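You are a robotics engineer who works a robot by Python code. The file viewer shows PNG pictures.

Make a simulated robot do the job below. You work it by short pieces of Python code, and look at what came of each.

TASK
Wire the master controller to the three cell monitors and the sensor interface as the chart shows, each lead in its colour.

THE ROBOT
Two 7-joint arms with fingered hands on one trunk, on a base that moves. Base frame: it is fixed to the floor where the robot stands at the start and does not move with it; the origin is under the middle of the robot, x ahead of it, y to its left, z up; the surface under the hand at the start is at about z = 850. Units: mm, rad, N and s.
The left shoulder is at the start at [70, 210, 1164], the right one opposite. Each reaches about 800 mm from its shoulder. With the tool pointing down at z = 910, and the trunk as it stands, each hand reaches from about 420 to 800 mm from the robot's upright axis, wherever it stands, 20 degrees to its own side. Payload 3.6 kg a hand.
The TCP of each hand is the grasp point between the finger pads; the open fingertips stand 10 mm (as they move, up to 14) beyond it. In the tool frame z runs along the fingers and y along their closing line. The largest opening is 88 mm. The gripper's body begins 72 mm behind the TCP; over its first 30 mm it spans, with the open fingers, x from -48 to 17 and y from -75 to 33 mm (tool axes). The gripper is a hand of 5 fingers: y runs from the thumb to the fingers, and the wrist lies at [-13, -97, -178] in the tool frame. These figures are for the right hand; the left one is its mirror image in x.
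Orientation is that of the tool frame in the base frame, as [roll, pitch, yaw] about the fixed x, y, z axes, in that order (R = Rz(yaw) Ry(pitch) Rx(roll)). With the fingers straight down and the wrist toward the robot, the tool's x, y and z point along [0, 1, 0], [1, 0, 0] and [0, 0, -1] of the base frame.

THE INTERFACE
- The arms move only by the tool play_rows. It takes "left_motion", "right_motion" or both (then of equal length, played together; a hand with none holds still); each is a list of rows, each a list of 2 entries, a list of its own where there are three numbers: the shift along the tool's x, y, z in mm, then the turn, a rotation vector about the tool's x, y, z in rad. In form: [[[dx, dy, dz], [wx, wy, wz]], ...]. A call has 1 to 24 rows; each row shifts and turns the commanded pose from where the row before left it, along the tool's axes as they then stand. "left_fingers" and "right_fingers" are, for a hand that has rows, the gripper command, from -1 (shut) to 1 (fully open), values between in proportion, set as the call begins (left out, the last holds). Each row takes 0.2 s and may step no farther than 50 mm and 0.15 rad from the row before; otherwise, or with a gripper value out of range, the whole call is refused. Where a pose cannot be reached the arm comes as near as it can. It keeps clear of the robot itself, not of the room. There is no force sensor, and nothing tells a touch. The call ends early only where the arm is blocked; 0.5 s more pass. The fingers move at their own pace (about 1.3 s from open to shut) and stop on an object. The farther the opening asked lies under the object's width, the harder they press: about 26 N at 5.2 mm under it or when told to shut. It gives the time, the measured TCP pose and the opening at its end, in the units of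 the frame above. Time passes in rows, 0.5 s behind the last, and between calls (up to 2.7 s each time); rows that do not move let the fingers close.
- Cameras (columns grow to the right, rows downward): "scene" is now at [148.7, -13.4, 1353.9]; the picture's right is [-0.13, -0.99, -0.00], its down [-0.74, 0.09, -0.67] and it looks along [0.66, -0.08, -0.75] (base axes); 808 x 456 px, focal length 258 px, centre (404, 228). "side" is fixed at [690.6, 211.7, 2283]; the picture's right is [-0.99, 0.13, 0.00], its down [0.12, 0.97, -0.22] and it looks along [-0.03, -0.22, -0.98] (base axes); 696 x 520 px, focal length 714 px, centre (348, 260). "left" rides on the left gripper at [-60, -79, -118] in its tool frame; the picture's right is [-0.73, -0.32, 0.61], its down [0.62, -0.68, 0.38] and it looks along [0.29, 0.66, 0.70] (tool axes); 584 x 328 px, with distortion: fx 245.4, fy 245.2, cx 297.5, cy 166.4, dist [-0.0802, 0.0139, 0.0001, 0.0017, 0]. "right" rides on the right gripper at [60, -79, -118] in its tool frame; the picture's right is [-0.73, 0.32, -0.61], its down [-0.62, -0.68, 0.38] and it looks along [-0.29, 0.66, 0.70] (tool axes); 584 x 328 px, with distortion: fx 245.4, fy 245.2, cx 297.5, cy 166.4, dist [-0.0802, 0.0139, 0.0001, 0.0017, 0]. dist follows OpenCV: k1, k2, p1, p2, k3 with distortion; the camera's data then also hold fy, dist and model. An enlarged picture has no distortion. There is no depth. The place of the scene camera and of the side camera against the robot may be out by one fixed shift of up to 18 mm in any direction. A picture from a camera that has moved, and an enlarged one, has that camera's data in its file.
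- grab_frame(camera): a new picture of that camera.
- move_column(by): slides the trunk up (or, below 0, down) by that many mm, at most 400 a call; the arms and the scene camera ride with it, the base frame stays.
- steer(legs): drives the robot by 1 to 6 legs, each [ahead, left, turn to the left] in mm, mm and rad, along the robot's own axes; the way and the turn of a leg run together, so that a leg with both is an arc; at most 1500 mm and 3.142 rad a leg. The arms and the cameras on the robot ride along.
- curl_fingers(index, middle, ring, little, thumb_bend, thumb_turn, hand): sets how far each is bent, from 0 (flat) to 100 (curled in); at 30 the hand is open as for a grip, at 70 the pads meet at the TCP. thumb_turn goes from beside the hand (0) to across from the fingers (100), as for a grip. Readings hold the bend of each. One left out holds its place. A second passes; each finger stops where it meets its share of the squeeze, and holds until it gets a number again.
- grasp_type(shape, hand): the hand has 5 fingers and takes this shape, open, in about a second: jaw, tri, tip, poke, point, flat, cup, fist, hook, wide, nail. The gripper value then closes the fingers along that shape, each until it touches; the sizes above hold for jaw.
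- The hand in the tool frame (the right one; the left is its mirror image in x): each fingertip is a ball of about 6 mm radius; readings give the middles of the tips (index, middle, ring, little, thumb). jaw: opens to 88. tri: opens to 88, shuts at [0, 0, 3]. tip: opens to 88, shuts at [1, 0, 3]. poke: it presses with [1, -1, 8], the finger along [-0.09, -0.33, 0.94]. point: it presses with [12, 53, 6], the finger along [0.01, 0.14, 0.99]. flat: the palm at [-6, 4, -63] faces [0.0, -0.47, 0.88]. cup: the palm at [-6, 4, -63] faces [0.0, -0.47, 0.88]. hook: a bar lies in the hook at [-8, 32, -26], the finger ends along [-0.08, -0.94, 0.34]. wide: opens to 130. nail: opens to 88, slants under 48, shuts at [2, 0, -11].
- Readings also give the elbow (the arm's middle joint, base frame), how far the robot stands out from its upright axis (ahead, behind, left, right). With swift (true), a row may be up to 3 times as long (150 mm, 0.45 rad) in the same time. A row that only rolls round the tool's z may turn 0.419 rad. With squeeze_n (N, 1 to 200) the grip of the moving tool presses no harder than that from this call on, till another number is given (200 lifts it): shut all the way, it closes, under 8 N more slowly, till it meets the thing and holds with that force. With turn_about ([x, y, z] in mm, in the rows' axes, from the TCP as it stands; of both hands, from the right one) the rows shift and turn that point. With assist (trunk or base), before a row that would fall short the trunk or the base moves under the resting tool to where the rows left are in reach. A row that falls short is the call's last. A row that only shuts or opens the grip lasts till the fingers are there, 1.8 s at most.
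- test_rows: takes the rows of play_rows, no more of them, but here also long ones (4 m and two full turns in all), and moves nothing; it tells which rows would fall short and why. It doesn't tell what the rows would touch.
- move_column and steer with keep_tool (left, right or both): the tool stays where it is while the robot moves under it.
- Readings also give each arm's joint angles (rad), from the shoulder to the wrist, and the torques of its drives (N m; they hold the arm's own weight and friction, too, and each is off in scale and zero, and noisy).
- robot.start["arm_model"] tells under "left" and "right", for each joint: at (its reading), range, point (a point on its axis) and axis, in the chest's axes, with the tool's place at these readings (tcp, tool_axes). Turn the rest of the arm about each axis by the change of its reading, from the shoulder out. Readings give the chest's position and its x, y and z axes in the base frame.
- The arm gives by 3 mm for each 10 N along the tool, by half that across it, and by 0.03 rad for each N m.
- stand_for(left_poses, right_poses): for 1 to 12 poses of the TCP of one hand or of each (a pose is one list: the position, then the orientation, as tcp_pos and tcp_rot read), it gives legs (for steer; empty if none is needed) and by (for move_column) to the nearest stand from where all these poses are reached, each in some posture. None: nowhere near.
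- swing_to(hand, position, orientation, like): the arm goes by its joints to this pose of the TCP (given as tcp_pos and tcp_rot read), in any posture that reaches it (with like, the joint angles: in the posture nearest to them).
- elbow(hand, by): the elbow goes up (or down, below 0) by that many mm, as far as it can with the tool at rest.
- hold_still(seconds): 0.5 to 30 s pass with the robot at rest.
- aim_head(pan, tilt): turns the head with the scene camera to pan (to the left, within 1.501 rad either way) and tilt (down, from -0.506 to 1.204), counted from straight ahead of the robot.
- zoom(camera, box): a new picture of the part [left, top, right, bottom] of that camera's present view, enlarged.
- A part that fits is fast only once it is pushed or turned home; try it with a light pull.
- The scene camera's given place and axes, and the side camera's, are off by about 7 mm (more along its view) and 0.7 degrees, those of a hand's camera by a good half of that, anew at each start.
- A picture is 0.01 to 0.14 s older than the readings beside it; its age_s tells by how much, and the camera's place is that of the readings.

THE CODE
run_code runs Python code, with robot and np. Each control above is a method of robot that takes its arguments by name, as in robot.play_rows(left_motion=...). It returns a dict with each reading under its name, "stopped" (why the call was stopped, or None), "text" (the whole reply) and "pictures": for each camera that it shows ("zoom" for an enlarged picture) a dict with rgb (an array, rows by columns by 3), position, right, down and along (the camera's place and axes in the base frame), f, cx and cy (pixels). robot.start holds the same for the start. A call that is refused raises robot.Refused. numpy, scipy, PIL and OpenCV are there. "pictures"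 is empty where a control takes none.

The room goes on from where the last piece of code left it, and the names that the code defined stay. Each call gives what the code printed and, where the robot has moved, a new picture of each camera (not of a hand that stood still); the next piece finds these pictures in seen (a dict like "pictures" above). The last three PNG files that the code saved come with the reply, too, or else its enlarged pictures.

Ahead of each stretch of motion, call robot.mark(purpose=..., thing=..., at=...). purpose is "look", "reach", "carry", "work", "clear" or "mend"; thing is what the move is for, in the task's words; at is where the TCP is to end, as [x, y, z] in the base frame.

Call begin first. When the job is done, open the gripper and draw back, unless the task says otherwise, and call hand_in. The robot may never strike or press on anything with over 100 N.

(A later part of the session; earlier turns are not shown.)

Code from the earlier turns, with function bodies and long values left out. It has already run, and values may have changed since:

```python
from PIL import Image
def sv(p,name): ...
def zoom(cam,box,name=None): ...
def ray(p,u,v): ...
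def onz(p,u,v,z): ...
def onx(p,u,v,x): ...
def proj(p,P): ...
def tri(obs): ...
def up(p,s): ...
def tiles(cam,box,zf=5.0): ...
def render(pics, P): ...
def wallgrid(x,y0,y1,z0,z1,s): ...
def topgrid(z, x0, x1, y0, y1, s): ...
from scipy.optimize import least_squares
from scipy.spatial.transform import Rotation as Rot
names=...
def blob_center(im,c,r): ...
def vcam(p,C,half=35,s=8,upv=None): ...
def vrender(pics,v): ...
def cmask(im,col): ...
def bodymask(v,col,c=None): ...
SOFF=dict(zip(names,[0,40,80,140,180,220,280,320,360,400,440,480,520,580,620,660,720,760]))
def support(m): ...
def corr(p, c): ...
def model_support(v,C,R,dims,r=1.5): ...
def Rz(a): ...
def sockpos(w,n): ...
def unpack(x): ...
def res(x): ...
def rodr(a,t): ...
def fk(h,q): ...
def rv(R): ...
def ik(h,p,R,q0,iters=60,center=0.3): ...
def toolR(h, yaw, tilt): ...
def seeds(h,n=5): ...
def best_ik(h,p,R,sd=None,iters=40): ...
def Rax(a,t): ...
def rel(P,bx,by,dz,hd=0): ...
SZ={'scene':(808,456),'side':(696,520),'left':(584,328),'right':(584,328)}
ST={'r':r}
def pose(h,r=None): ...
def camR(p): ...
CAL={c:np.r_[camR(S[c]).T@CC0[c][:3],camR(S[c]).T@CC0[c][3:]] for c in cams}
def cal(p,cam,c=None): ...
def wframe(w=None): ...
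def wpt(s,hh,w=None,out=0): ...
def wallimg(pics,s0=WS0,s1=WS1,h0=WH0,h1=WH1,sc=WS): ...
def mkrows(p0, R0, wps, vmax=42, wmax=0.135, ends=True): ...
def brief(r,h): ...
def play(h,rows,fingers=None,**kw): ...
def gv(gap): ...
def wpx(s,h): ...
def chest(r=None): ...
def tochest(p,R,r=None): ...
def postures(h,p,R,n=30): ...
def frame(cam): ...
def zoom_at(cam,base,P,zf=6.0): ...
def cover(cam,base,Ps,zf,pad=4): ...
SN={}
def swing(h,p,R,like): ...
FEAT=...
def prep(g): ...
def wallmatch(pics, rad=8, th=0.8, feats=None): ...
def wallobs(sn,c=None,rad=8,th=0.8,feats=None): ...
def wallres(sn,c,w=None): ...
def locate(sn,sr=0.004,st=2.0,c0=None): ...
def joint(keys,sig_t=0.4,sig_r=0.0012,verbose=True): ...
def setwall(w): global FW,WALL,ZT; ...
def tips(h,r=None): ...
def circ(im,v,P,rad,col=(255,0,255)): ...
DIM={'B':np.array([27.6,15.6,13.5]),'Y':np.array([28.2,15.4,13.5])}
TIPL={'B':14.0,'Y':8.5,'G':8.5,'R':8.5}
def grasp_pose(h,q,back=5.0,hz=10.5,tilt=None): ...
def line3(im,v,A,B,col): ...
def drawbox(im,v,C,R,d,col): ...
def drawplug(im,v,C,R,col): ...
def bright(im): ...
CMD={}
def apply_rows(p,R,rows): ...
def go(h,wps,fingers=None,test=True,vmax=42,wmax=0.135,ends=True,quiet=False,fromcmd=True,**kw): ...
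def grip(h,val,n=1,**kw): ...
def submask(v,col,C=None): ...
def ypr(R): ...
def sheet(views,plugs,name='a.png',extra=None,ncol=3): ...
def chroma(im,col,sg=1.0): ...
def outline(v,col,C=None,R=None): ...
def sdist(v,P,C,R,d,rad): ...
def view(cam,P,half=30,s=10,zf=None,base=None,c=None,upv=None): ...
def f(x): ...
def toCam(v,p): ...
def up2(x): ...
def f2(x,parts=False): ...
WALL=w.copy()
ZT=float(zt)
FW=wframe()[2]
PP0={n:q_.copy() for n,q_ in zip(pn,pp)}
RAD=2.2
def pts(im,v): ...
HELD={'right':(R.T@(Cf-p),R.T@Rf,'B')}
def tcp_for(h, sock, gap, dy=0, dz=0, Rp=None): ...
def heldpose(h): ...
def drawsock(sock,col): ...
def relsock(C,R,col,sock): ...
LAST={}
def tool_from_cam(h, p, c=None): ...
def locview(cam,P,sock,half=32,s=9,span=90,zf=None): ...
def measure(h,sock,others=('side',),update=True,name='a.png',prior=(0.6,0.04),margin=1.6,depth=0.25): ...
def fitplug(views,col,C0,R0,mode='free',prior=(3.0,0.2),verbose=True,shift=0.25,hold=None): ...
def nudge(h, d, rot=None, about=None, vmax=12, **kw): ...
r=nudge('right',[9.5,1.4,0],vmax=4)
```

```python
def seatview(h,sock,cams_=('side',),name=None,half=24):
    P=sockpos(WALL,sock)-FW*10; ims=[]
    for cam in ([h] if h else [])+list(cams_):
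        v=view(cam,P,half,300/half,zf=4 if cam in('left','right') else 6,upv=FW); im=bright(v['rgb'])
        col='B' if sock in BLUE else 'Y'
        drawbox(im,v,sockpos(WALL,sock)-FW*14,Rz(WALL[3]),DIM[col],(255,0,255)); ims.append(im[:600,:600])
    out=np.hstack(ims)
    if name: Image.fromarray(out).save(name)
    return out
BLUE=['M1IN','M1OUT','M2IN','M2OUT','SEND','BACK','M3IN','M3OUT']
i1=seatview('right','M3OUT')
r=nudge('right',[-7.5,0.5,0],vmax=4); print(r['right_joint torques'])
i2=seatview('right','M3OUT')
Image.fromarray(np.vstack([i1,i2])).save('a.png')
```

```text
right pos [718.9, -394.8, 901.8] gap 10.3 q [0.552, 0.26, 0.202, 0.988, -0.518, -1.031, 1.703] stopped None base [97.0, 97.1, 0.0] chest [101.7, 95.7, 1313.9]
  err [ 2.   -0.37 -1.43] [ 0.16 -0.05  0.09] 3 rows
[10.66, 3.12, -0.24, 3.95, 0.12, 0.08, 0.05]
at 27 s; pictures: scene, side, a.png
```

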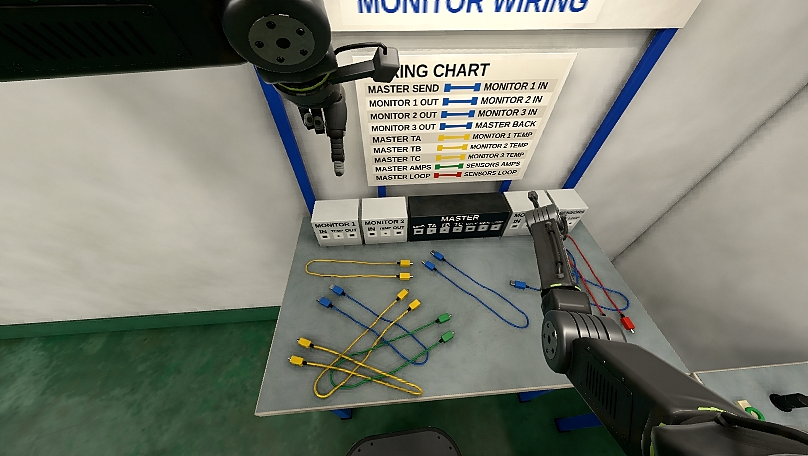

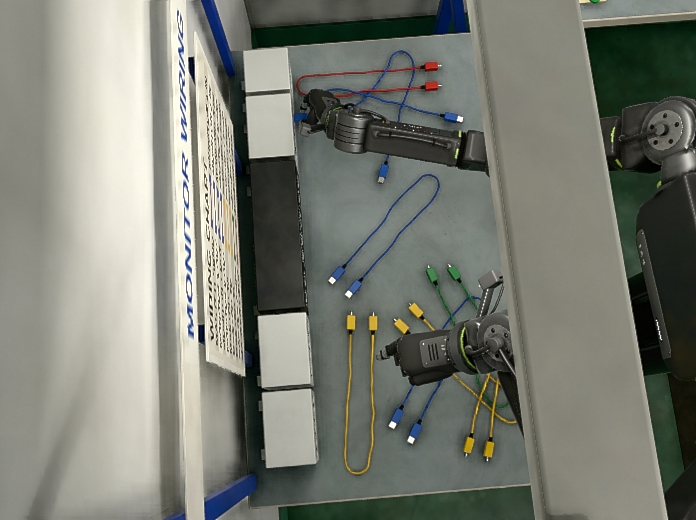

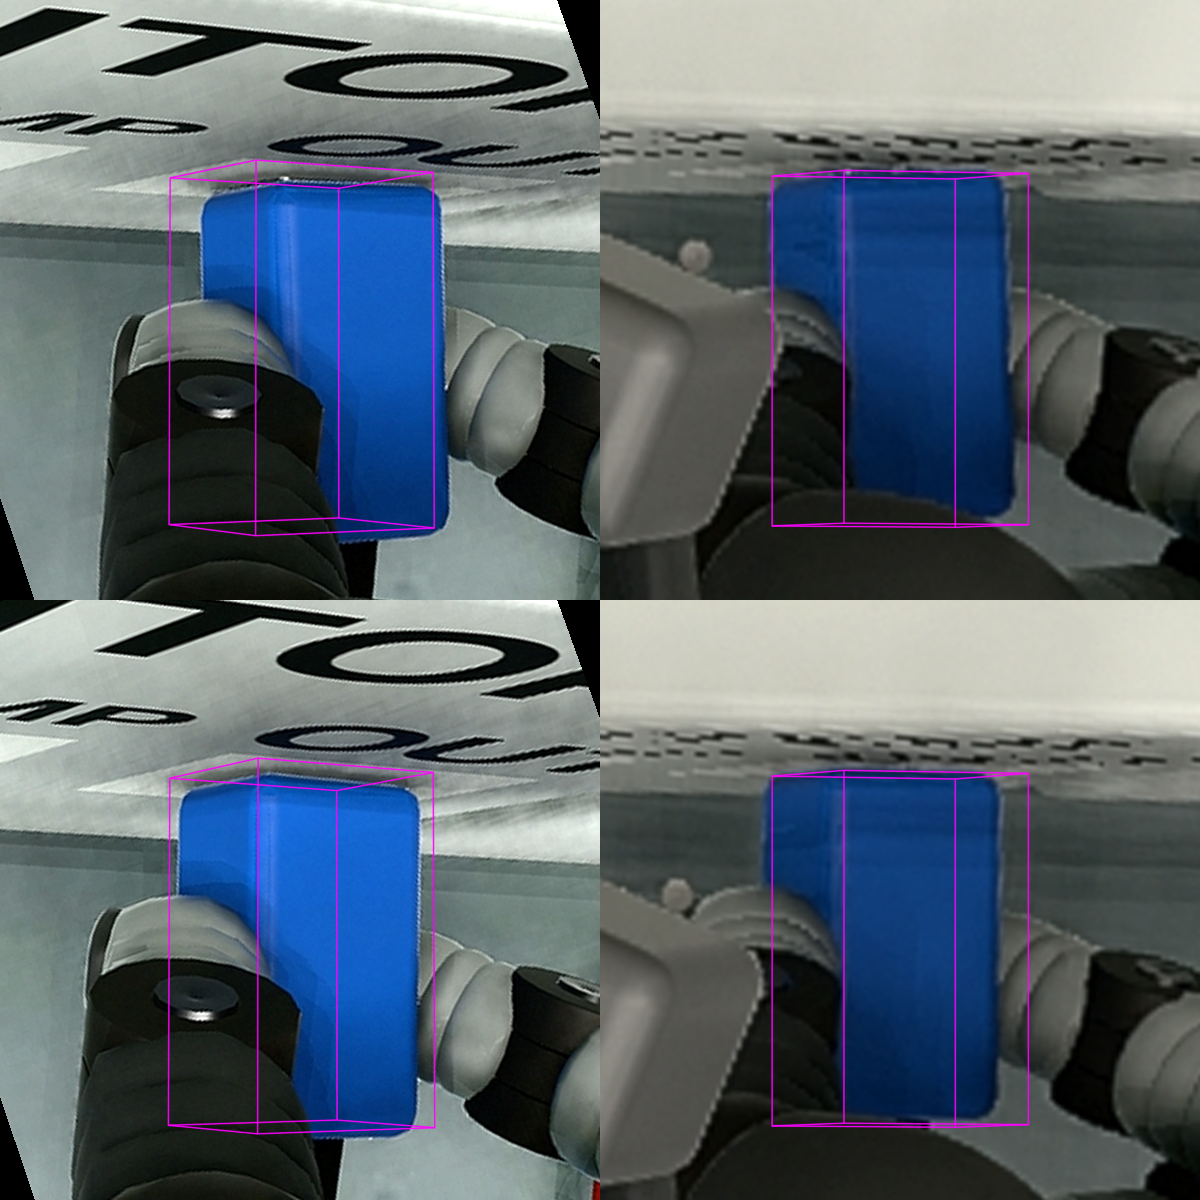

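```python
def nearsock(P): return min(names,key=lambda n:np.linalg.norm(sockpos(WALL,n)[:2]-np.array(P)[:2]))
def scene_lock():
    base=frame('scene'); t=cover('scene',base,[wpt(a,b) for a in(-20,780) for b in(-18,62)],4,0)
    sn=dict(cam='scene',base=base,t=t,r=ST['r']); m=wallobs(sn,rad=5,th=0.85)
    if len(m)<5: print('  scene: no lock',len(m)); return base,None
    c,e=locate(sn,0.0015,0.8); print('  scene feats',len(m),'rms',round(e,2),'corr',c[3:]-CAL['scene'][3:]); return base,c
def findplug(n,guess=None,cams_=('scene','side'),name='a.png',lock=None,half=40):
    q=PP0[n] if guess is None else np.array([guess[0],guess[1],np.radians(guess[2])]); col=n[0]
    C=np.array([q[0],q[1],ZT+7.1]); R=Rz(q[2]); vs=[]
    for cam in cams_:
        b,c=(lock or scene_lock()) if cam=='scene' else (None,None)
        vs.append(view(cam,C,half,300/half,base=b,c=c))
    for v in vs: v['margin']=12
    C,R=fitplug(vs,col,C,R,mode='table',verbose=False)
    for v in vs: v['margin']=2.5
    C,R=fitplug(vs,col,C,R,mode='table')
    C2,R2=fitplug(vs,col,C,R,prior=(1.5,0.2),verbose=False)
    PP0[n]=np.array([C[0],C[1],np.radians(ypr(R)[0])]); print(n,C,'yaw',ypr(R)[0].round(1),'| free fit',C2,ypr(R2))
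    def ex(im,v):
        pts(im,v)
        for sgn in(-1,1): circ(im,v,C+R@[-3,sgn*19,0.5],6.5,(0,255,0))
    sheet(vs,[(C,R,col)],name,extra=ex); LAST['fv']=vs
    return PP0[n]
findplug('B3b')
```

```text
scene feats 40 rms 0.06 corr [ 0.06  0.15 -0.35]
  fit [('scene', 277, 0.05), ('side', 262, 0.11)] shifts [-0.06 -0.13  0.09 -0.06]
B3b [ 567.63 -272.41  857.38] yaw 67.3 | free fit [ 567.73 -272.7   856.78] [67.03  0.61  2.1 ]
at 27 s; pictures: a.png
```

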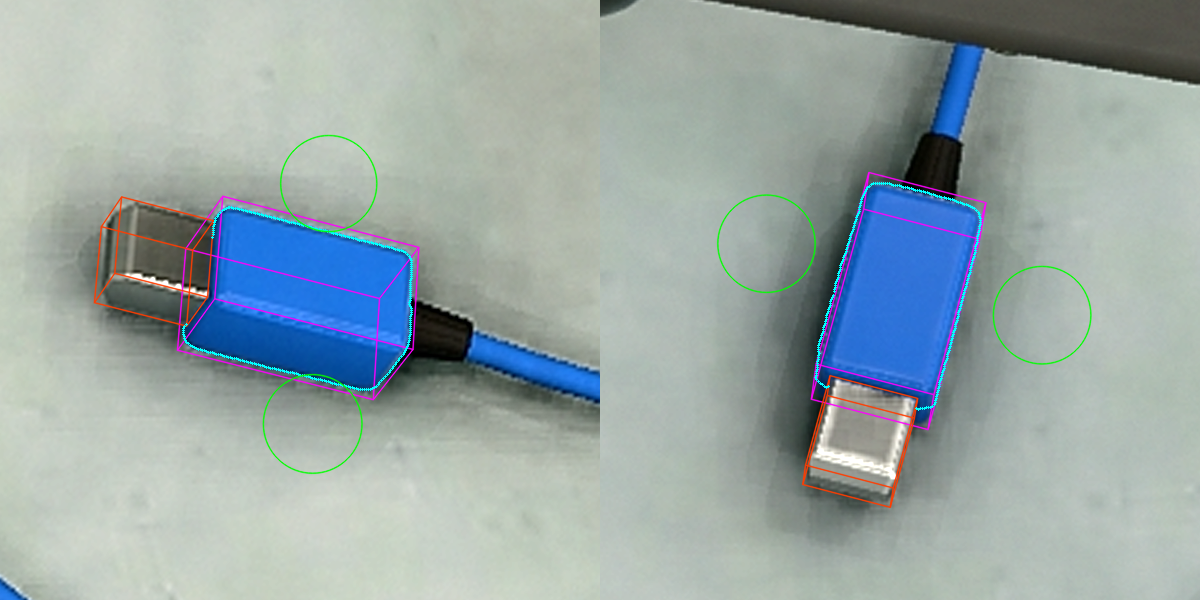

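```python
def slerp(Ra,Rb,t): return Ra@Rot.from_rotvec(rv(Ra.T@Rb)*t).as_matrix()
def release(h,sock,gap=21):
    p,R=CMD[h]
    robot.mark(purpose='clear',thing='plug in '+LBL[sock],at=(p-FW*20+[0,0,40]).tolist())
    d=R.T@(FW*1.5)
    r=robot.play_rows(**{h+'_motion':[[d.tolist(),[0,0,0]],[[0,0,0],[0,0,0]]],h+'_fingers':gv(gap)}); ST['r']=r; CMD[h]=(p+FW*1.5,R)
    print('released gap',r[h+'_finger_gap'],r[h+'_tcp_pos']); HELD.pop(h,None)
    p,R=CMD[h]; return [(p-FW*6+[0,0,18],R),(p-FW*25+[0,0,42],R)]
LBL=dict(zip(names,['MONITOR 1 IN','MONITOR 1 TEMP','MONITOR 1 OUT','MONITOR 2 IN','MONITOR 2 TEMP','MONITOR 2 OUT','MASTER SEND','MASTER TA','MASTER TB','MASTER TC','MASTER BACK','MASTER AMPS','MASTER LOOP','MONITOR 3 IN','MONITOR 3 TEMP','MONITOR 3 OUT','SENSORS AMPS','SENSORS LOOP']))
COLN={'B':'blue','Y':'yellow','G':'green','R':'red'}
def reach(h,n,via=(),gap=26,back=5.0,hz=10.6,hover=40,check=True,tilt=None,**kw):
    q=PP0[n]; Pg,Rg=grasp_pose(h,q,back,hz,tilt)
    robot.mark(purpose='reach',thing='plug of the %s lead'%COLN[n[0]],at=Pg.tolist())
    # slow final part: the descent is sampled more finely
    p0,R0=CMD[h]; rows=mkrows(p0,R0,list(via)+[(Pg+[0,0,hover],Rg)])
    p1,R1=apply_rows(p0,R0,rows); rows+=[[(R1.T@np.array([0,0,-hover*f_])).tolist(),[0,0,0]] for f_ in(0.42,0.33,0.18,0.07)]
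    runrows(h,rows,gv(gap) if gap else None,**kw)
    p,R=pose(h); print('  grasp err (plug axes)',Rz(q[2]).T@(p-Pg)); LAST['grasp']=(n,Pg,Rg)
def runrows(h,rows,fingers=None,test=True,**kw):
    if test:
        rr=rows
        while len(rr)>24:   # merge neighbouring rows for the test only
            out=[]
            for i in range(0,len(rr),2):
                p,R=apply_rows(np.zeros(3),np.eye(3),rr[i:i+2]); out.append([p.tolist(),rv(R).tolist()])
            rr=out
        t=robot.test_rows(**{h+'_motion':rr})
        if 'every row is in reach' not in t['text']: print(len(rows),t['text']); raise RuntimeError('not in reach')
    r=play(h,rows,fingers,**kw); CMD[h]=apply_rows(*CMD[h],rows); brief(r,h)
    for l in r['text'].split('\n'):
        if 'reach' in l or 'block' in l: print('!!',l); CMD[h]=pose(h)
    return r
def graspview(h,n,name='a.png',cams_=('side',)):
    q=PP0[n]; C=np.array([q[0],q[1],ZT+7.1]); R=Rz(q[2])
    vs=[view(cam,C,34,300/34,zf=2.5 if cam==h else 6) for cam in (h,)+tuple(cams_)]
    for v in vs: v['margin']=5
    C1,R1=fitplug(vs[:1],n[0],C,R,mode='table',shift=0.02); pw,Rw=tool_from_cam(h,vs[0]['tiles'][0])
    print('  plug in tool',Rw.T@(C1-pw),'moved',C1-C,'dyaw',(ypr(R1)[0]-np.degrees(q[2])).round(1),'tcp height',pw[2]-ZT)
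    sheet(vs,[(C1,R1,n[0])],name,extra=pts); LAST['gv']=(Rw.T@(C1-pw),Rw.T@R1,n[0])
via=release('right','M3OUT')
reach('right','B3b',via,gap=None if False else 26)
graspview('right','B3b'); seatview(None,'M3OUT',('scene','side'),'b.png',half=30)
```

```text
released gap 20.8 [718.6, -392.6, 903.3]
right pos [565.9, -276.0, 860.6] gap 27.3 q [-0.192, 0.679, 0.045, 1.593, 0.942, -0.644, 0.414] stopped None base [96.8, 97.1, 0.0] chest [101.1, 95.7, 1314.3]
  grasp err (plug axes) [ 1.02  0.21 -0.28]
  fit [('right', 223, 0.11)] shifts [-0.  0.]
  plug in tool [ 0.89 -0.77  5.42] moved [ 0.33 -0.8   0.  ] dyaw 0.8 tcp height 11.331543958191787
at 32 s; pictures: scene, right, side, a.png, b.png
```

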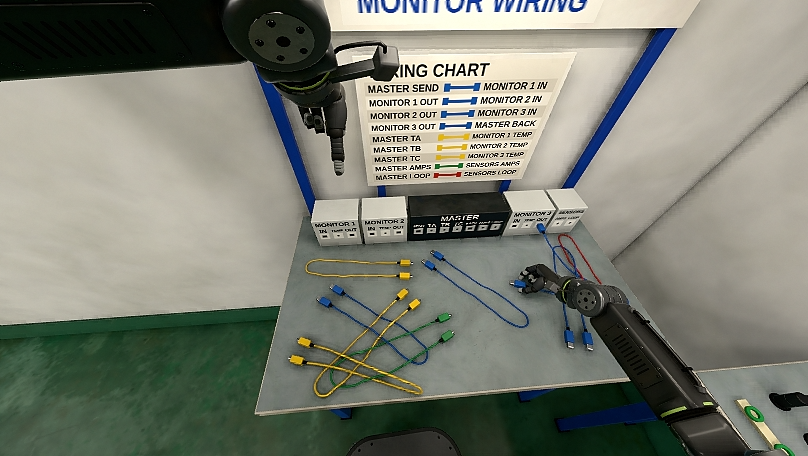

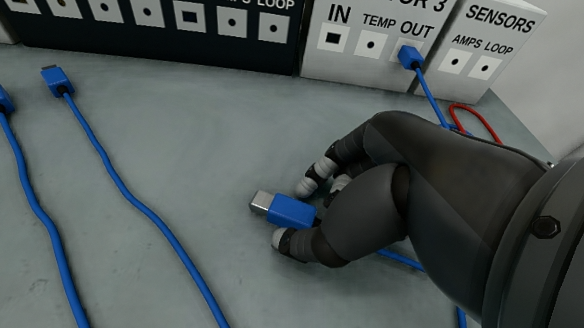

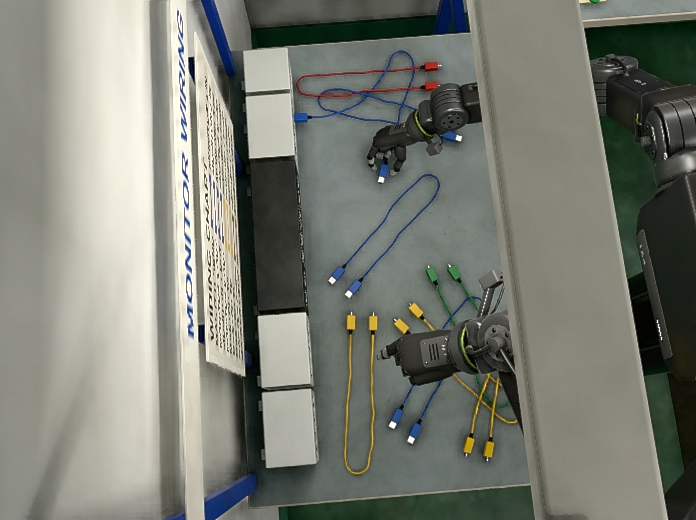

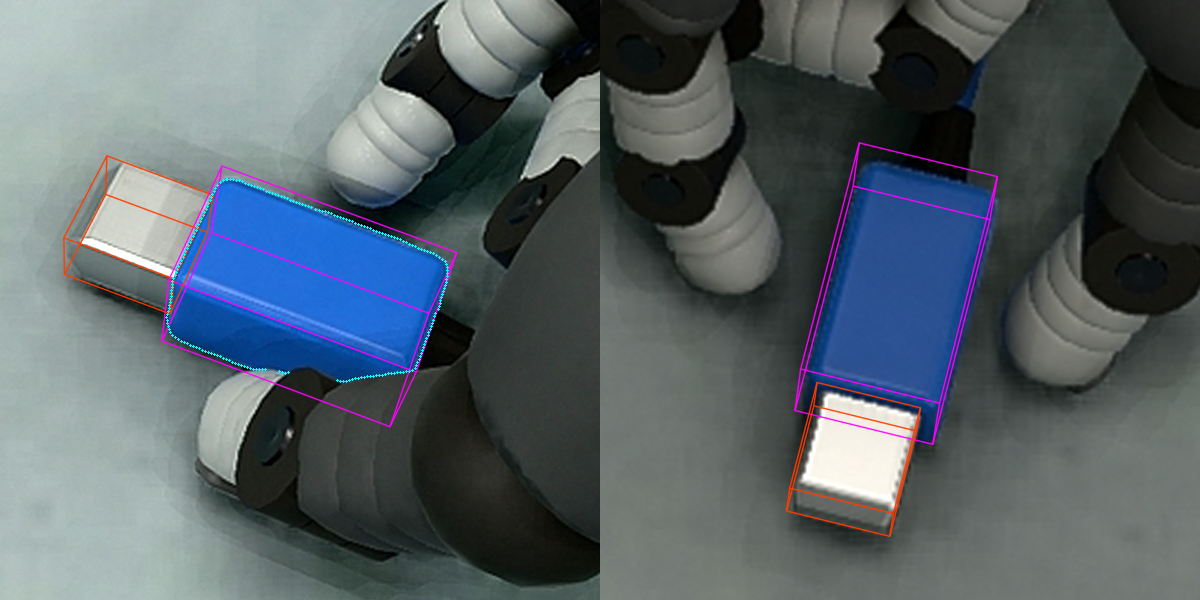

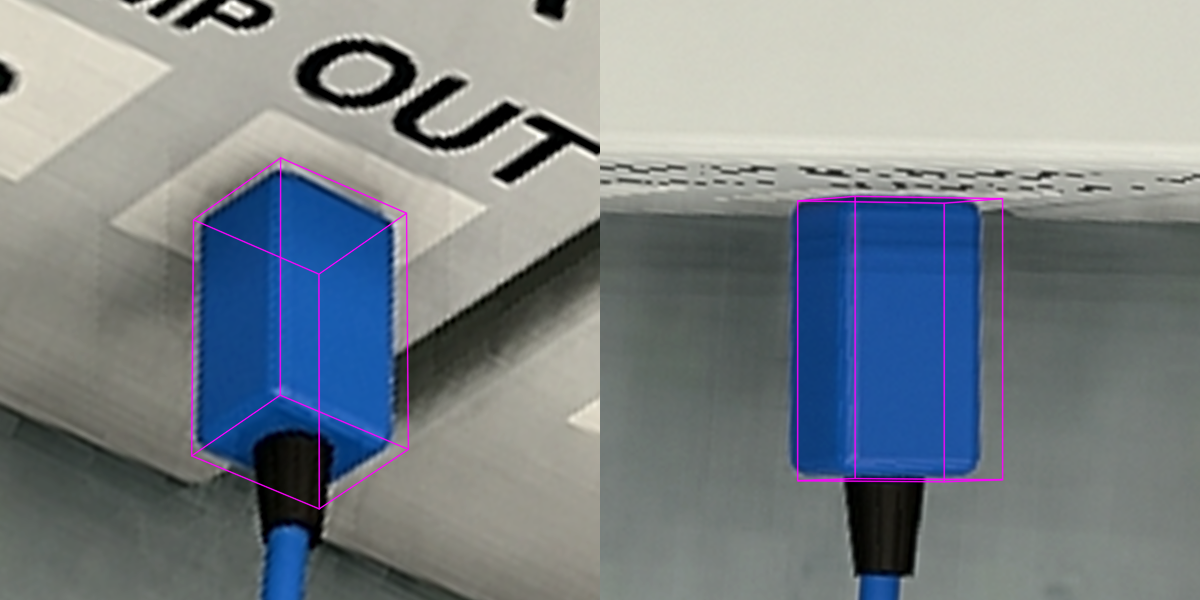

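```python
def closeon(h,n,name='a.png'):
    r=grip(h,-1); c,Rh,col=LAST['gv']; base=frame(h); pw,Rw=tool_from_cam(h,base)
    C0=pw+Rw@np.array([c[0],0,c[2]]); R0=Rw@Rh
    v=view(h,C0+R0[:,0]*5,32,300/32,zf=3,base=base); v['margin']=3.5; pw,Rw=tool_from_cam(h,v['tiles'][0]); C0=pw+Rw@np.array([c[0],0,c[2]])
    los=(C0-v['position'])/np.linalg.norm(C0-v['position'])
    C,R=fitplug([v],col,C0,R0,prior=(1.5,0.1),shift=0.02,hold=(los,0.6))
    v['margin']=1.5; C,R=fitplug([v],col,C,R,prior=(0.8,0.05),shift=0.02,hold=(los,0.4))
    HELD[h]=(Rw.T@(C-pw),Rw.T@R,col); print('  held',HELD[h][0],'height',round(C[2]-ZT,2),'turned',np.degrees(rv(R0.T@R)))
    sheet([v],[(C,R,col)],name,extra=pts)
def carry(h,sock,gap=9,via=None,lift=40,arc=25,test=False,Rp=None):
    p,R=CMD[h]; Ps,Rs=tcp_for(h,sock,gap,Rp=Rp); col=HELD[h][2]
    robot.mark(purpose='carry',thing='%s lead to %s'%(COLN[col],LBL[sock]),at=Ps.tolist())
    pre=Ps-FW*28+[0,0,6]
    if via is None:
        a=p+[0,0,lift]; mid=(a+pre)/2; mid[2]=max(a[2],pre[2])+arc
        via=[(a,R),(mid,slerp(R,Rs,0.6))] if p[2]<ZT+25 else [(mid,slerp(R,Rs,0.6))]
    rows=mkrows(p,R,list(via)+[(pre,Rs)],vmax=36); p1,R1=apply_rows(p,R,rows)
    rows+=[[(R1.T@(Ps-pre)*f_).tolist(),[0,0,0]] for f_ in(0.45,0.33,0.16,0.06)]
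    if test: return rows
    return runrows(h,rows)
closeon('right','B3b','b.png')
carry('right','BACK')
measure('right','BACK',prior=(0.8,0.08),margin=2.5)
```

```text
gap 13.4 tips [0.4, 12.2, 3.0] [1.1, -11.1, 2.3] pos [565.8, -275.7, 860.2] None
  fit [('right', 173, 0.05)] shifts [-0.  0.]
  fit [('right', 173, 0.05)] shifts [0. 0.]
  held [1.67 0.95 2.71] height 8.98 turned [ 4.36  1.11 -1.21]
right pos [711.6, -174.8, 901.2] gap 14.0 q [0.419, -0.012, -0.148, 1.241, -0.775, -1.333, 1.99] stopped None base [96.8, 97.1, 0.0] chest [101.4, 96.6, 1314.0]
   right wall feats 11 rms 0.02 corr [ 0.27  0.94 -0.58] [-0.01 -0.11 -0.04]
  as held: [-7.27 -0.08  0.11] [0.21 0.07 0.12]
  fit [('right', 160, 0.05)] shifts [ 0. -0.]
  TIP vs socket [-6.94  2.34  2.48] ypr [ 5.02 -6.25 -4.43] | moved in hand [ 0.2  -0.21  0.81] turned [-4.27 -6.49  4.57]
at 39 s; pictures: scene, right, side, b.png, a.png
```

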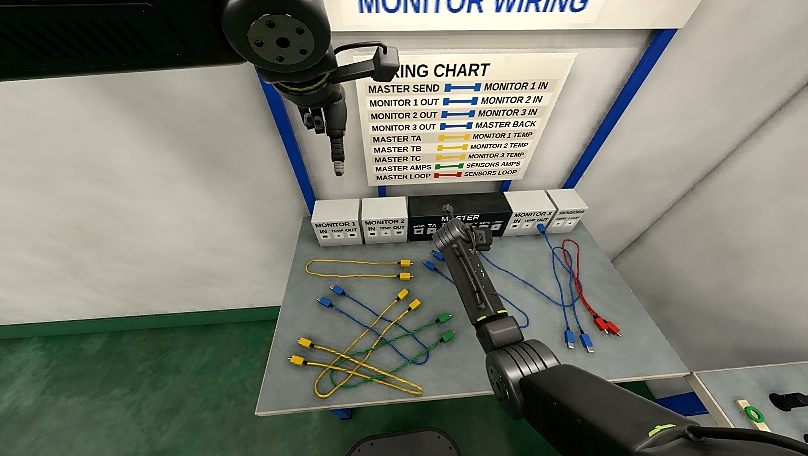

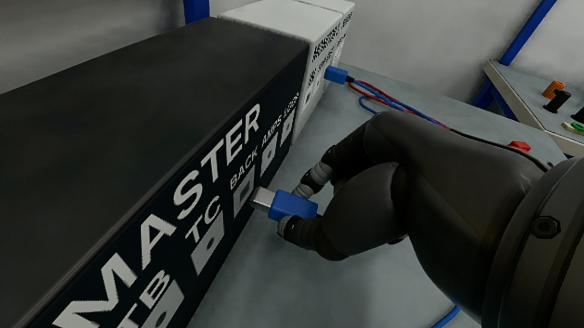

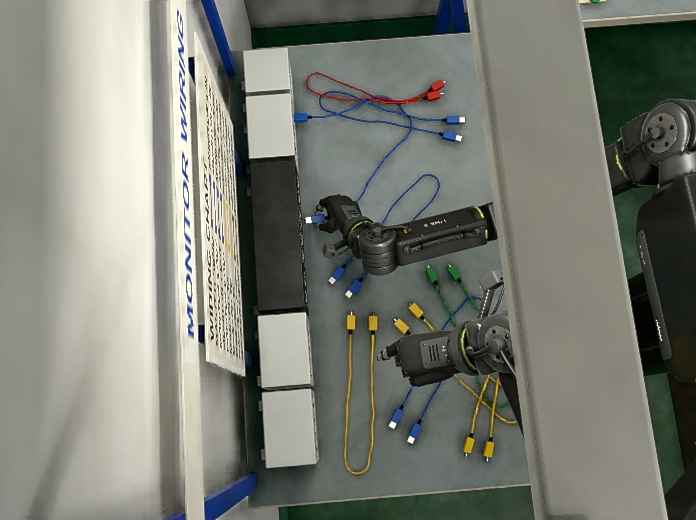

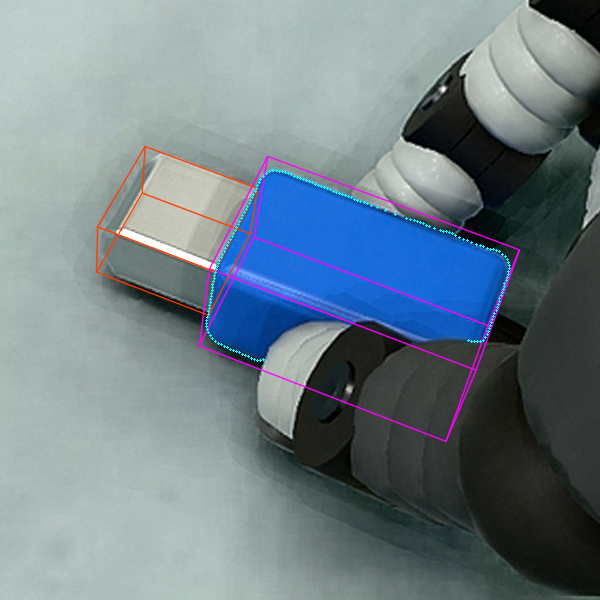

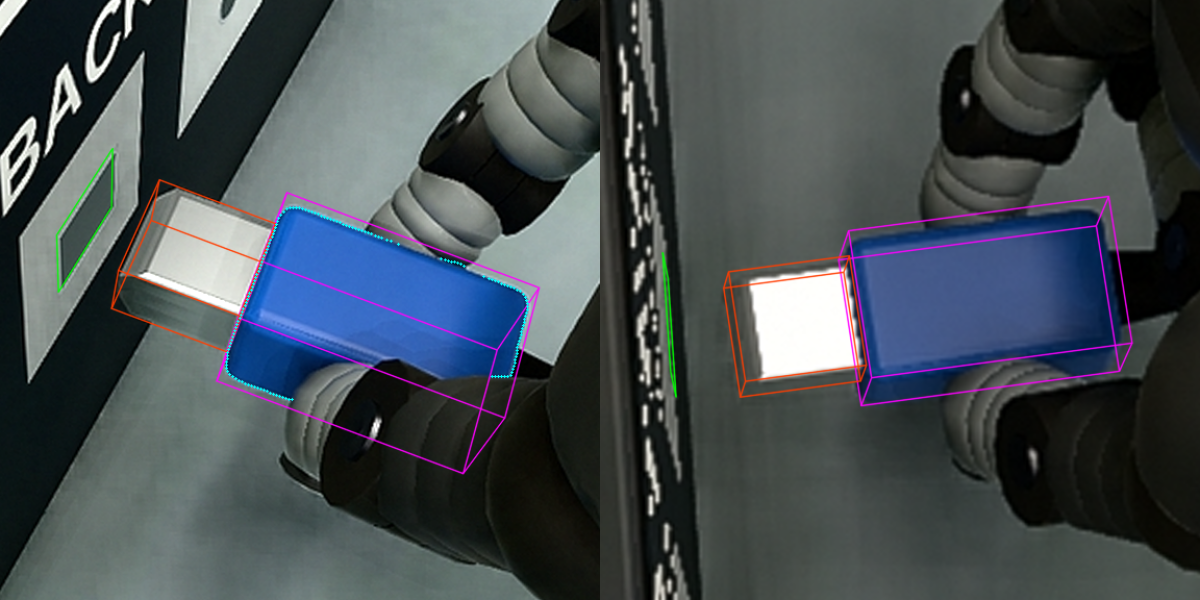

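```python
vs=LAST['vs']; C,R=LAST['C'],LAST['R']
for hold in (None,):
    C1,R1=fitplug(vs[:1],'B',C,R,prior=(2,0.1),shift=0.02); print('mono free',*relsock(C1,R1,'B','BACK'),LAST['Rw'].T@(C1-LAST['pw']))
C2,R2=fitplug(vs,'B',C,R,prior=(2,0.1),shift=0.6); print('two',*relsock(C2,R2,'B','BACK'))
def align(h,sock,gap,frac=1.0,test=True,dy=0,dz=0,**kw):
    # rigid correction from the last measurement, applied to the commanded pose
    C,R,col=LAST['C'],LAST['R'],HELD[h][2]; tip=C+R[:,0]*(DIM[col][0]/2+TIPL[col])
    Rd=Rz(WALL[3])
    if col!='B' and kw.pop('keeproll',True):
        Rd=Rd@Rot.from_euler('x',np.radians(ypr(Rd.T@R)[2])).as_matrix()
    Q=Rot.from_rotvec(rv(Rd@R.T)*frac).as_matrix(); goal=sockpos(WALL,sock)+Rz(WALL[3])@np.array([-gap,dy,dz])
    pw=LAST['pw']; pnew=goal+Q@(pw-tip); p,Rc=CMD[h]
    return p+(pnew-pw),Q@Rc
Pn,Rn=align('right','BACK',3); print(Pn,CMD['right'][0])
go('right',[(Pn,Rn),(Pn+FW*20,Rn)],test='only')
print(ik('right',*tochest(Pn,Rn),ST['r']['right_joint angles'],center=0)[:3])
```

```text
fit [('right', 160, 0.04)] shifts [0. 0.]
mono free [-6.89  2.02  2.05] [ 4.94 -6.1  -3.65] [1.71 1.   3.87]
  fit [('right', 160, 0.04), ('side', 172, 0.06)] shifts [-0.28  0.25  0.22 -0.39]
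two [-6.72  2.29  1.85] [ 4.85 -6.03 -3.82]
[ 714.32 -173.72  903.  ] [ 710.32 -173.67  902.1 ]
2 every row is in reach
right fingertips at the last pose, as now bent (base frame): [[736.0, -187.0, 901.0], [708.0, -170.0, 944.0], [693.0, -166.0, 944.0], [683.0, -164.0, 943.0], [738.0, -164.0, 901.0]]
(array([ 0.53, -0.07, -0.04,  1.11, -0.77, -1.41,  1.94]), np.float64(0.08285136998858951), array([1.68, 0.33, 2.52, 1.08, 2.09, 0.  , 1.06]))
at 39 s; pictures: scene, side
```

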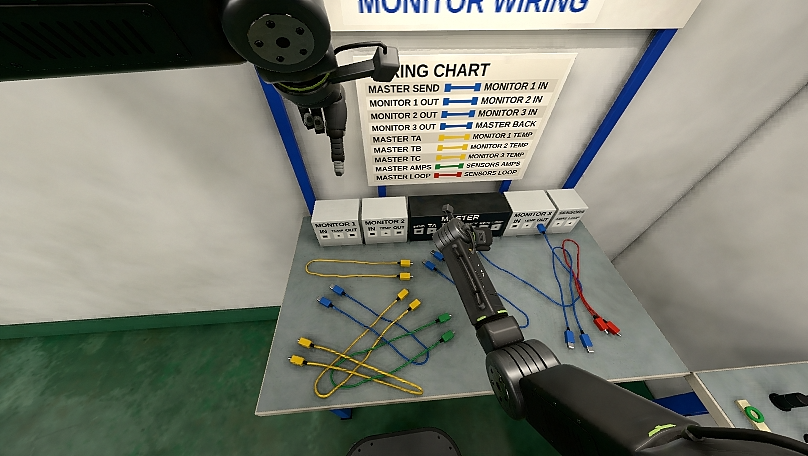

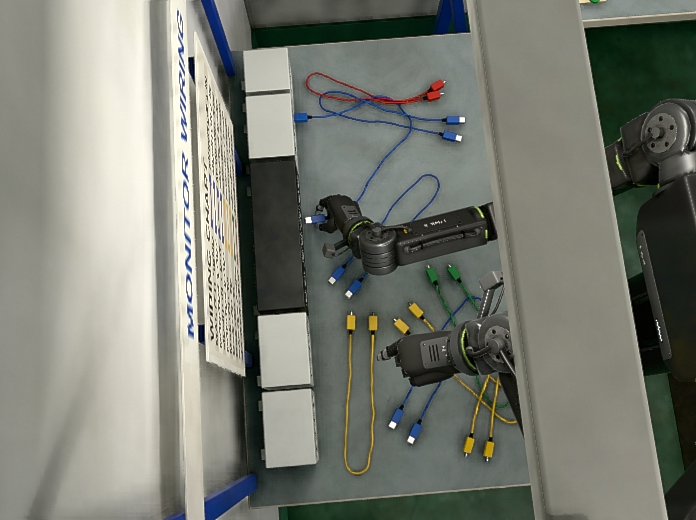

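```python
LAST['C'],LAST['R']=C1,R1; HELD['right']=(LAST['Rw'].T@(C1-LAST['pw']),LAST['Rw'].T@R1,'B')
Pn,Rn=align('right','BACK',2.5,frac=0.85)
go('right',[(Pn,Rn)],wmax=0.06)
measure('right','BACK')
```

```text
right pos [715.3, -174.6, 903.1] gap 12.7 q [0.51, -0.042, -0.099, 1.147, -0.744, -1.421, 1.958] stopped None base [96.8, 97.1, 0.0] chest [101.5, 96.6, 1314.0]
  err [ 0.52 -0.79  0.24] [0.19 0.16 0.14] 3 rows
   right wall feats 3 rms 0.05 corr [-1.53  0.36  0.33] [ 0.01 -0.02 -0.03]
  as held: [-2.99 -0.27 -0.06] [ 0.59 -0.82 -0.59]
  fit [('right', 159, 0.05)] shifts [-0. -0.]
  TIP vs socket [-3.08 -1.08  0.6 ] ypr [-0.53 -2.16  0.51] | moved in hand [-0.03  0.28 -0.05] turned [ 1.07 -1.34 -1.13]
at 42 s; pictures: scene, right, side, a.png
```

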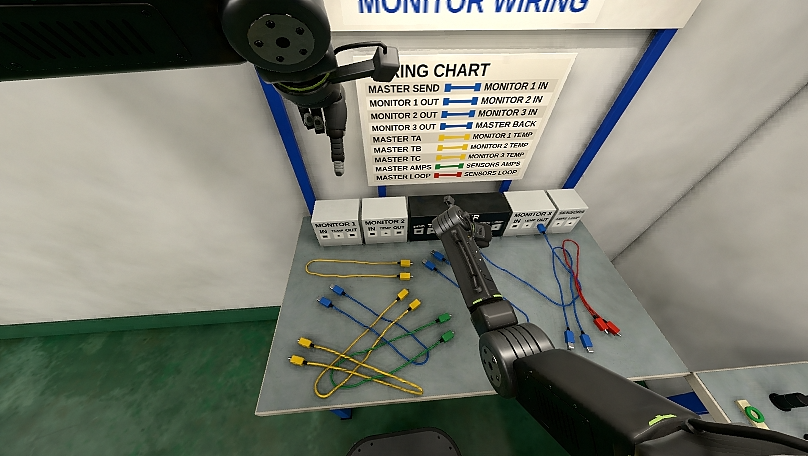

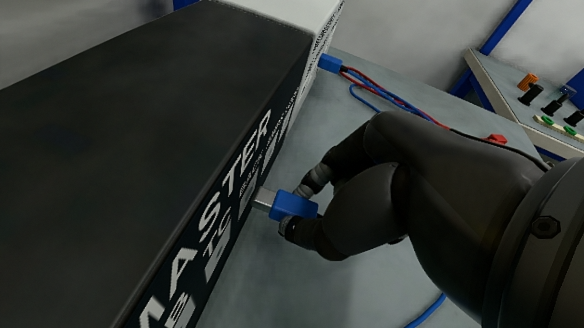

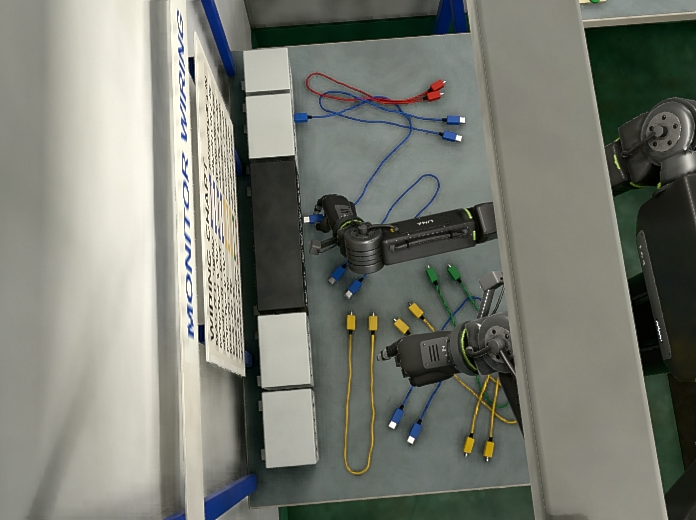

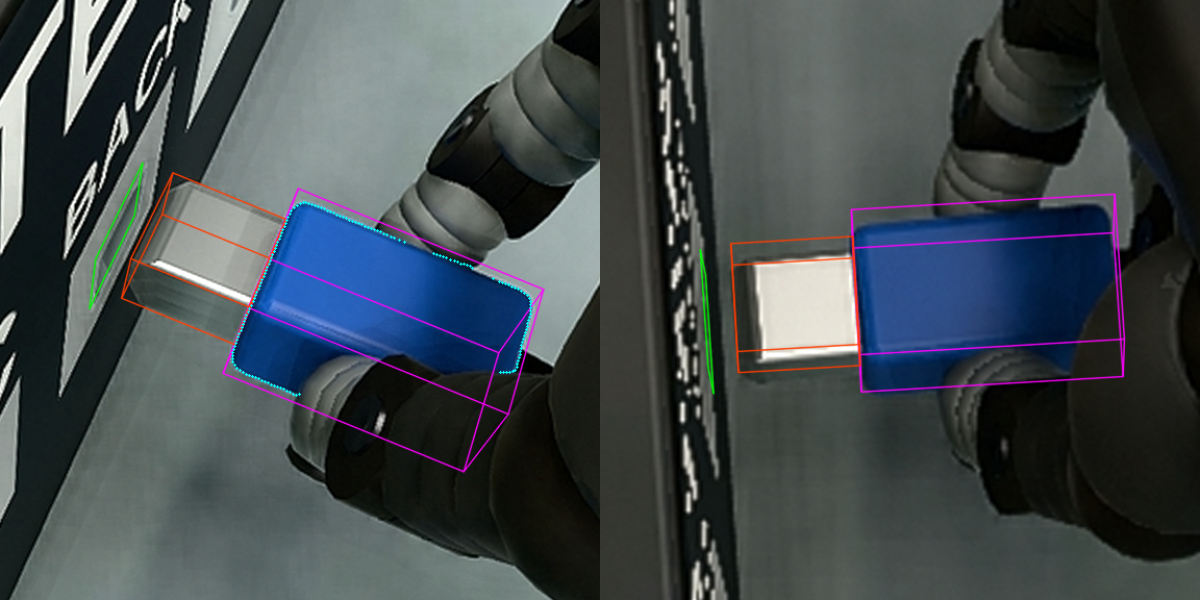

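```python
def push(h,sock,dy,dz,gap,over=3.5,step=4.0):
    p,R=CMD[h]; col=HELD[h][2]; W=Rz(WALL[3]); tot=gap+TIPL[col]+over
    robot.mark(purpose='work',thing='%s plug into %s'%(COLN[col],LBL[sock]),at=(p+FW*(tot-over)).tolist())
    first=max(gap-1.5,0.3); d=[[first,dy,dz]]; rest=tot-first; n=int(np.ceil(rest/step))
    if abs(dy)+abs(dz)>1.0: d.append([0.5,0,0]); rest-=0.5
    d+=[[rest/n,0,0]]*n
    r=runrows(h,[[(R.T@W@np.array(x)).tolist(),[0,0,0]] for x in d])
    print('  give',W.T@(pose(h)[0]-CMD[h][0]),'torques',r[h+'_joint torques']); return r
def pull(h,sock,d=7.5):
    r=nudge(h,[-d,0,0],vmax=4,quiet=True); print('  pull give',Rz(WALL[3]).T@(pose(h)[0]-CMD[h][0]),'torques',r[h+'_joint torques']); return r
push('right','BACK',0.8,-0.5,3.1)
seatview('right','BACK',name='a.png');
```

```text
right pos [730.5, -175.0, 902.5] gap 11.3 q [0.588, -0.021, -0.14, 1.019, -0.705, -1.403, 2.009] stopped None base [96.7, 97.1, 0.0] chest [99.2, 96.5, 1313.5]
  give [-3.84 -1.27  0.14] torques [15.91, -1.09, -1.54, 4.99, -0.01, 2.04, 0.28]
at 45 s; pictures: scene, right, side, a.png
```

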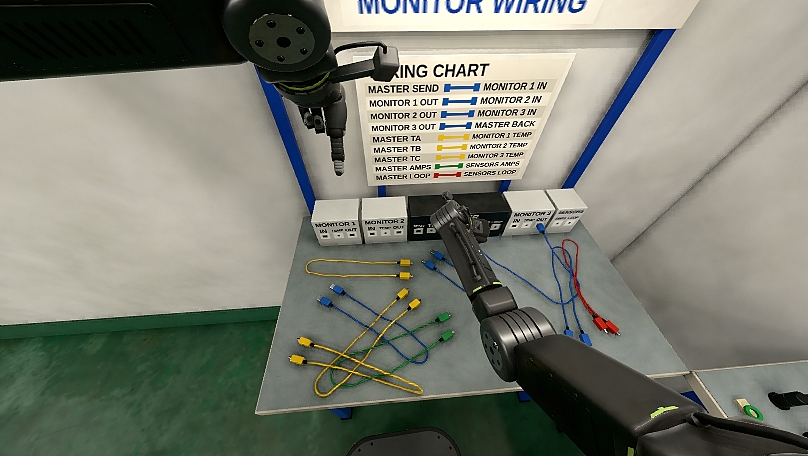

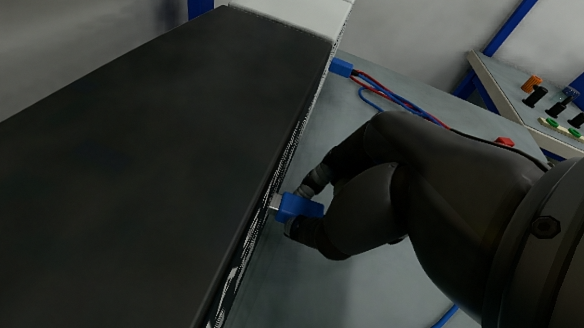

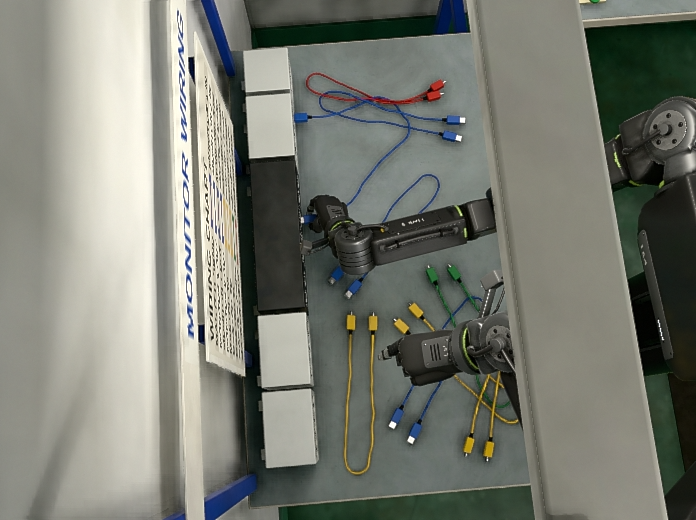

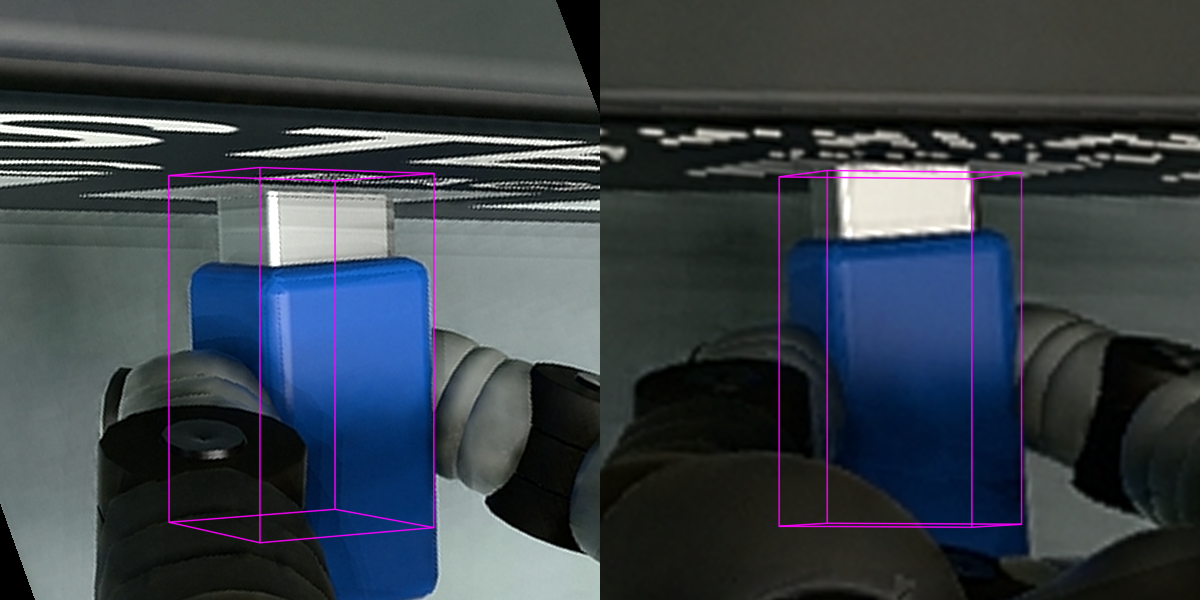

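```python
def infit(h,sock,left,name='a.png'):
    col=HELD[h][2]; C0=sockpos(WALL,sock)-FW*(14+left); R0=Rz(WALL[3])
    vs=[view(h,C0+FW*6,30,10,zf=3),view('side',C0+FW*6,30,10)]
    for v in vs: v['margin']=4
    pw,Rw=tool_from_cam(h,vs[0]['tiles'][0])
    for sub in (vs[:1],vs):
        C,R=fitplug(sub,col,C0,R0,prior=(1.5,0.1),shift=0.8); print(*relsock(C,R,col,sock),'in tool',Rw.T@(C-pw),'was',HELD[h][0],'plug-centre minus TCP (wall axes)',Rz(WALL[3]).T@(C-pw))
    sheet(vs,[(C,R,col)],name,extra=drawsock(sock,col)); return C,R,pw,Rw
infit('right','BACK',5.5); print(ST['r']['right_fingertips'],ST['r']['right_bend'])
```

```text
fit [('right', 141, 0.05)] shifts [-0.33  0.14]
[ 6.49 -1.56 -2.31] [1.38 0.9  5.83] in tool [-2.7   2.24  3.27] was [1.67 1.28 3.82] plug-centre minus TCP (wall axes) [-1.17 -2.28 -4.06]
  fit [('right', 141, 0.05), ('side', 122, 0.16)] shifts [-1.97  0.06  1.86 -0.83]
[ 8.05 -0.05 -1.16] [ 3.79 -2.23  0.8 ] in tool [-1.39  1.77  4.24] was [1.67 1.28 3.82] plug-centre minus TCP (wall axes) [ 0.46 -1.91 -4.38]
[[0.3, 12.1, 1.5], [-6.8, -0.7, -49.3], [-22.8, -2.9, -55.3], [-31.2, -4.2, -59.0], [-3.2, -9.9, 1.2]] [64.0, 100.0, 100.0, 100.0, 66.0, 100.0]
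at 45 s; pictures: a.png
```

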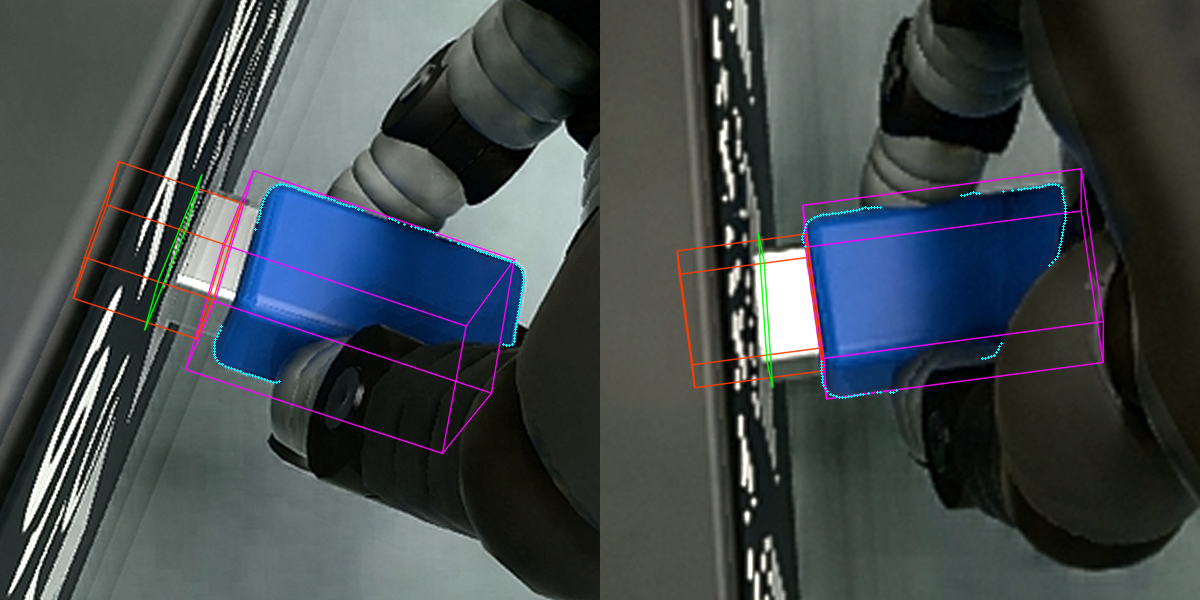

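```python
p,R=CMD['right']; W=Rz(WALL[3])
r=runrows('right',[[(R.T@W@np.array(x)).tolist(),[0,0,0]] for x in ([0,2.2,0],[1.5,0,0],[1.5,0,0])])
print('give',W.T@(pose('right')[0]-CMD['right'][0]),r['right_joint torques'],r['right_fingertips'][0],r['right_fingertips'][4])
seatview('right','BACK',name='a.png');
```

```text
right pos [734.6, -172.6, 902.9] gap 11.4 q [0.604, -0.026, -0.141, 0.993, -0.709, -1.398, 2.019] stopped None base [96.8, 97.1, 0.0] chest [100.0, 97.0, 1313.6]
give [-2.85 -0.89  0.54] [14.95, -1.23, -1.81, 5.36, 0.05, 1.93, 0.25] [0.3, 12.1, 1.5] [-0.5, -8.4, 0.7]
at 46 s; pictures: scene, right, side, a.png
```

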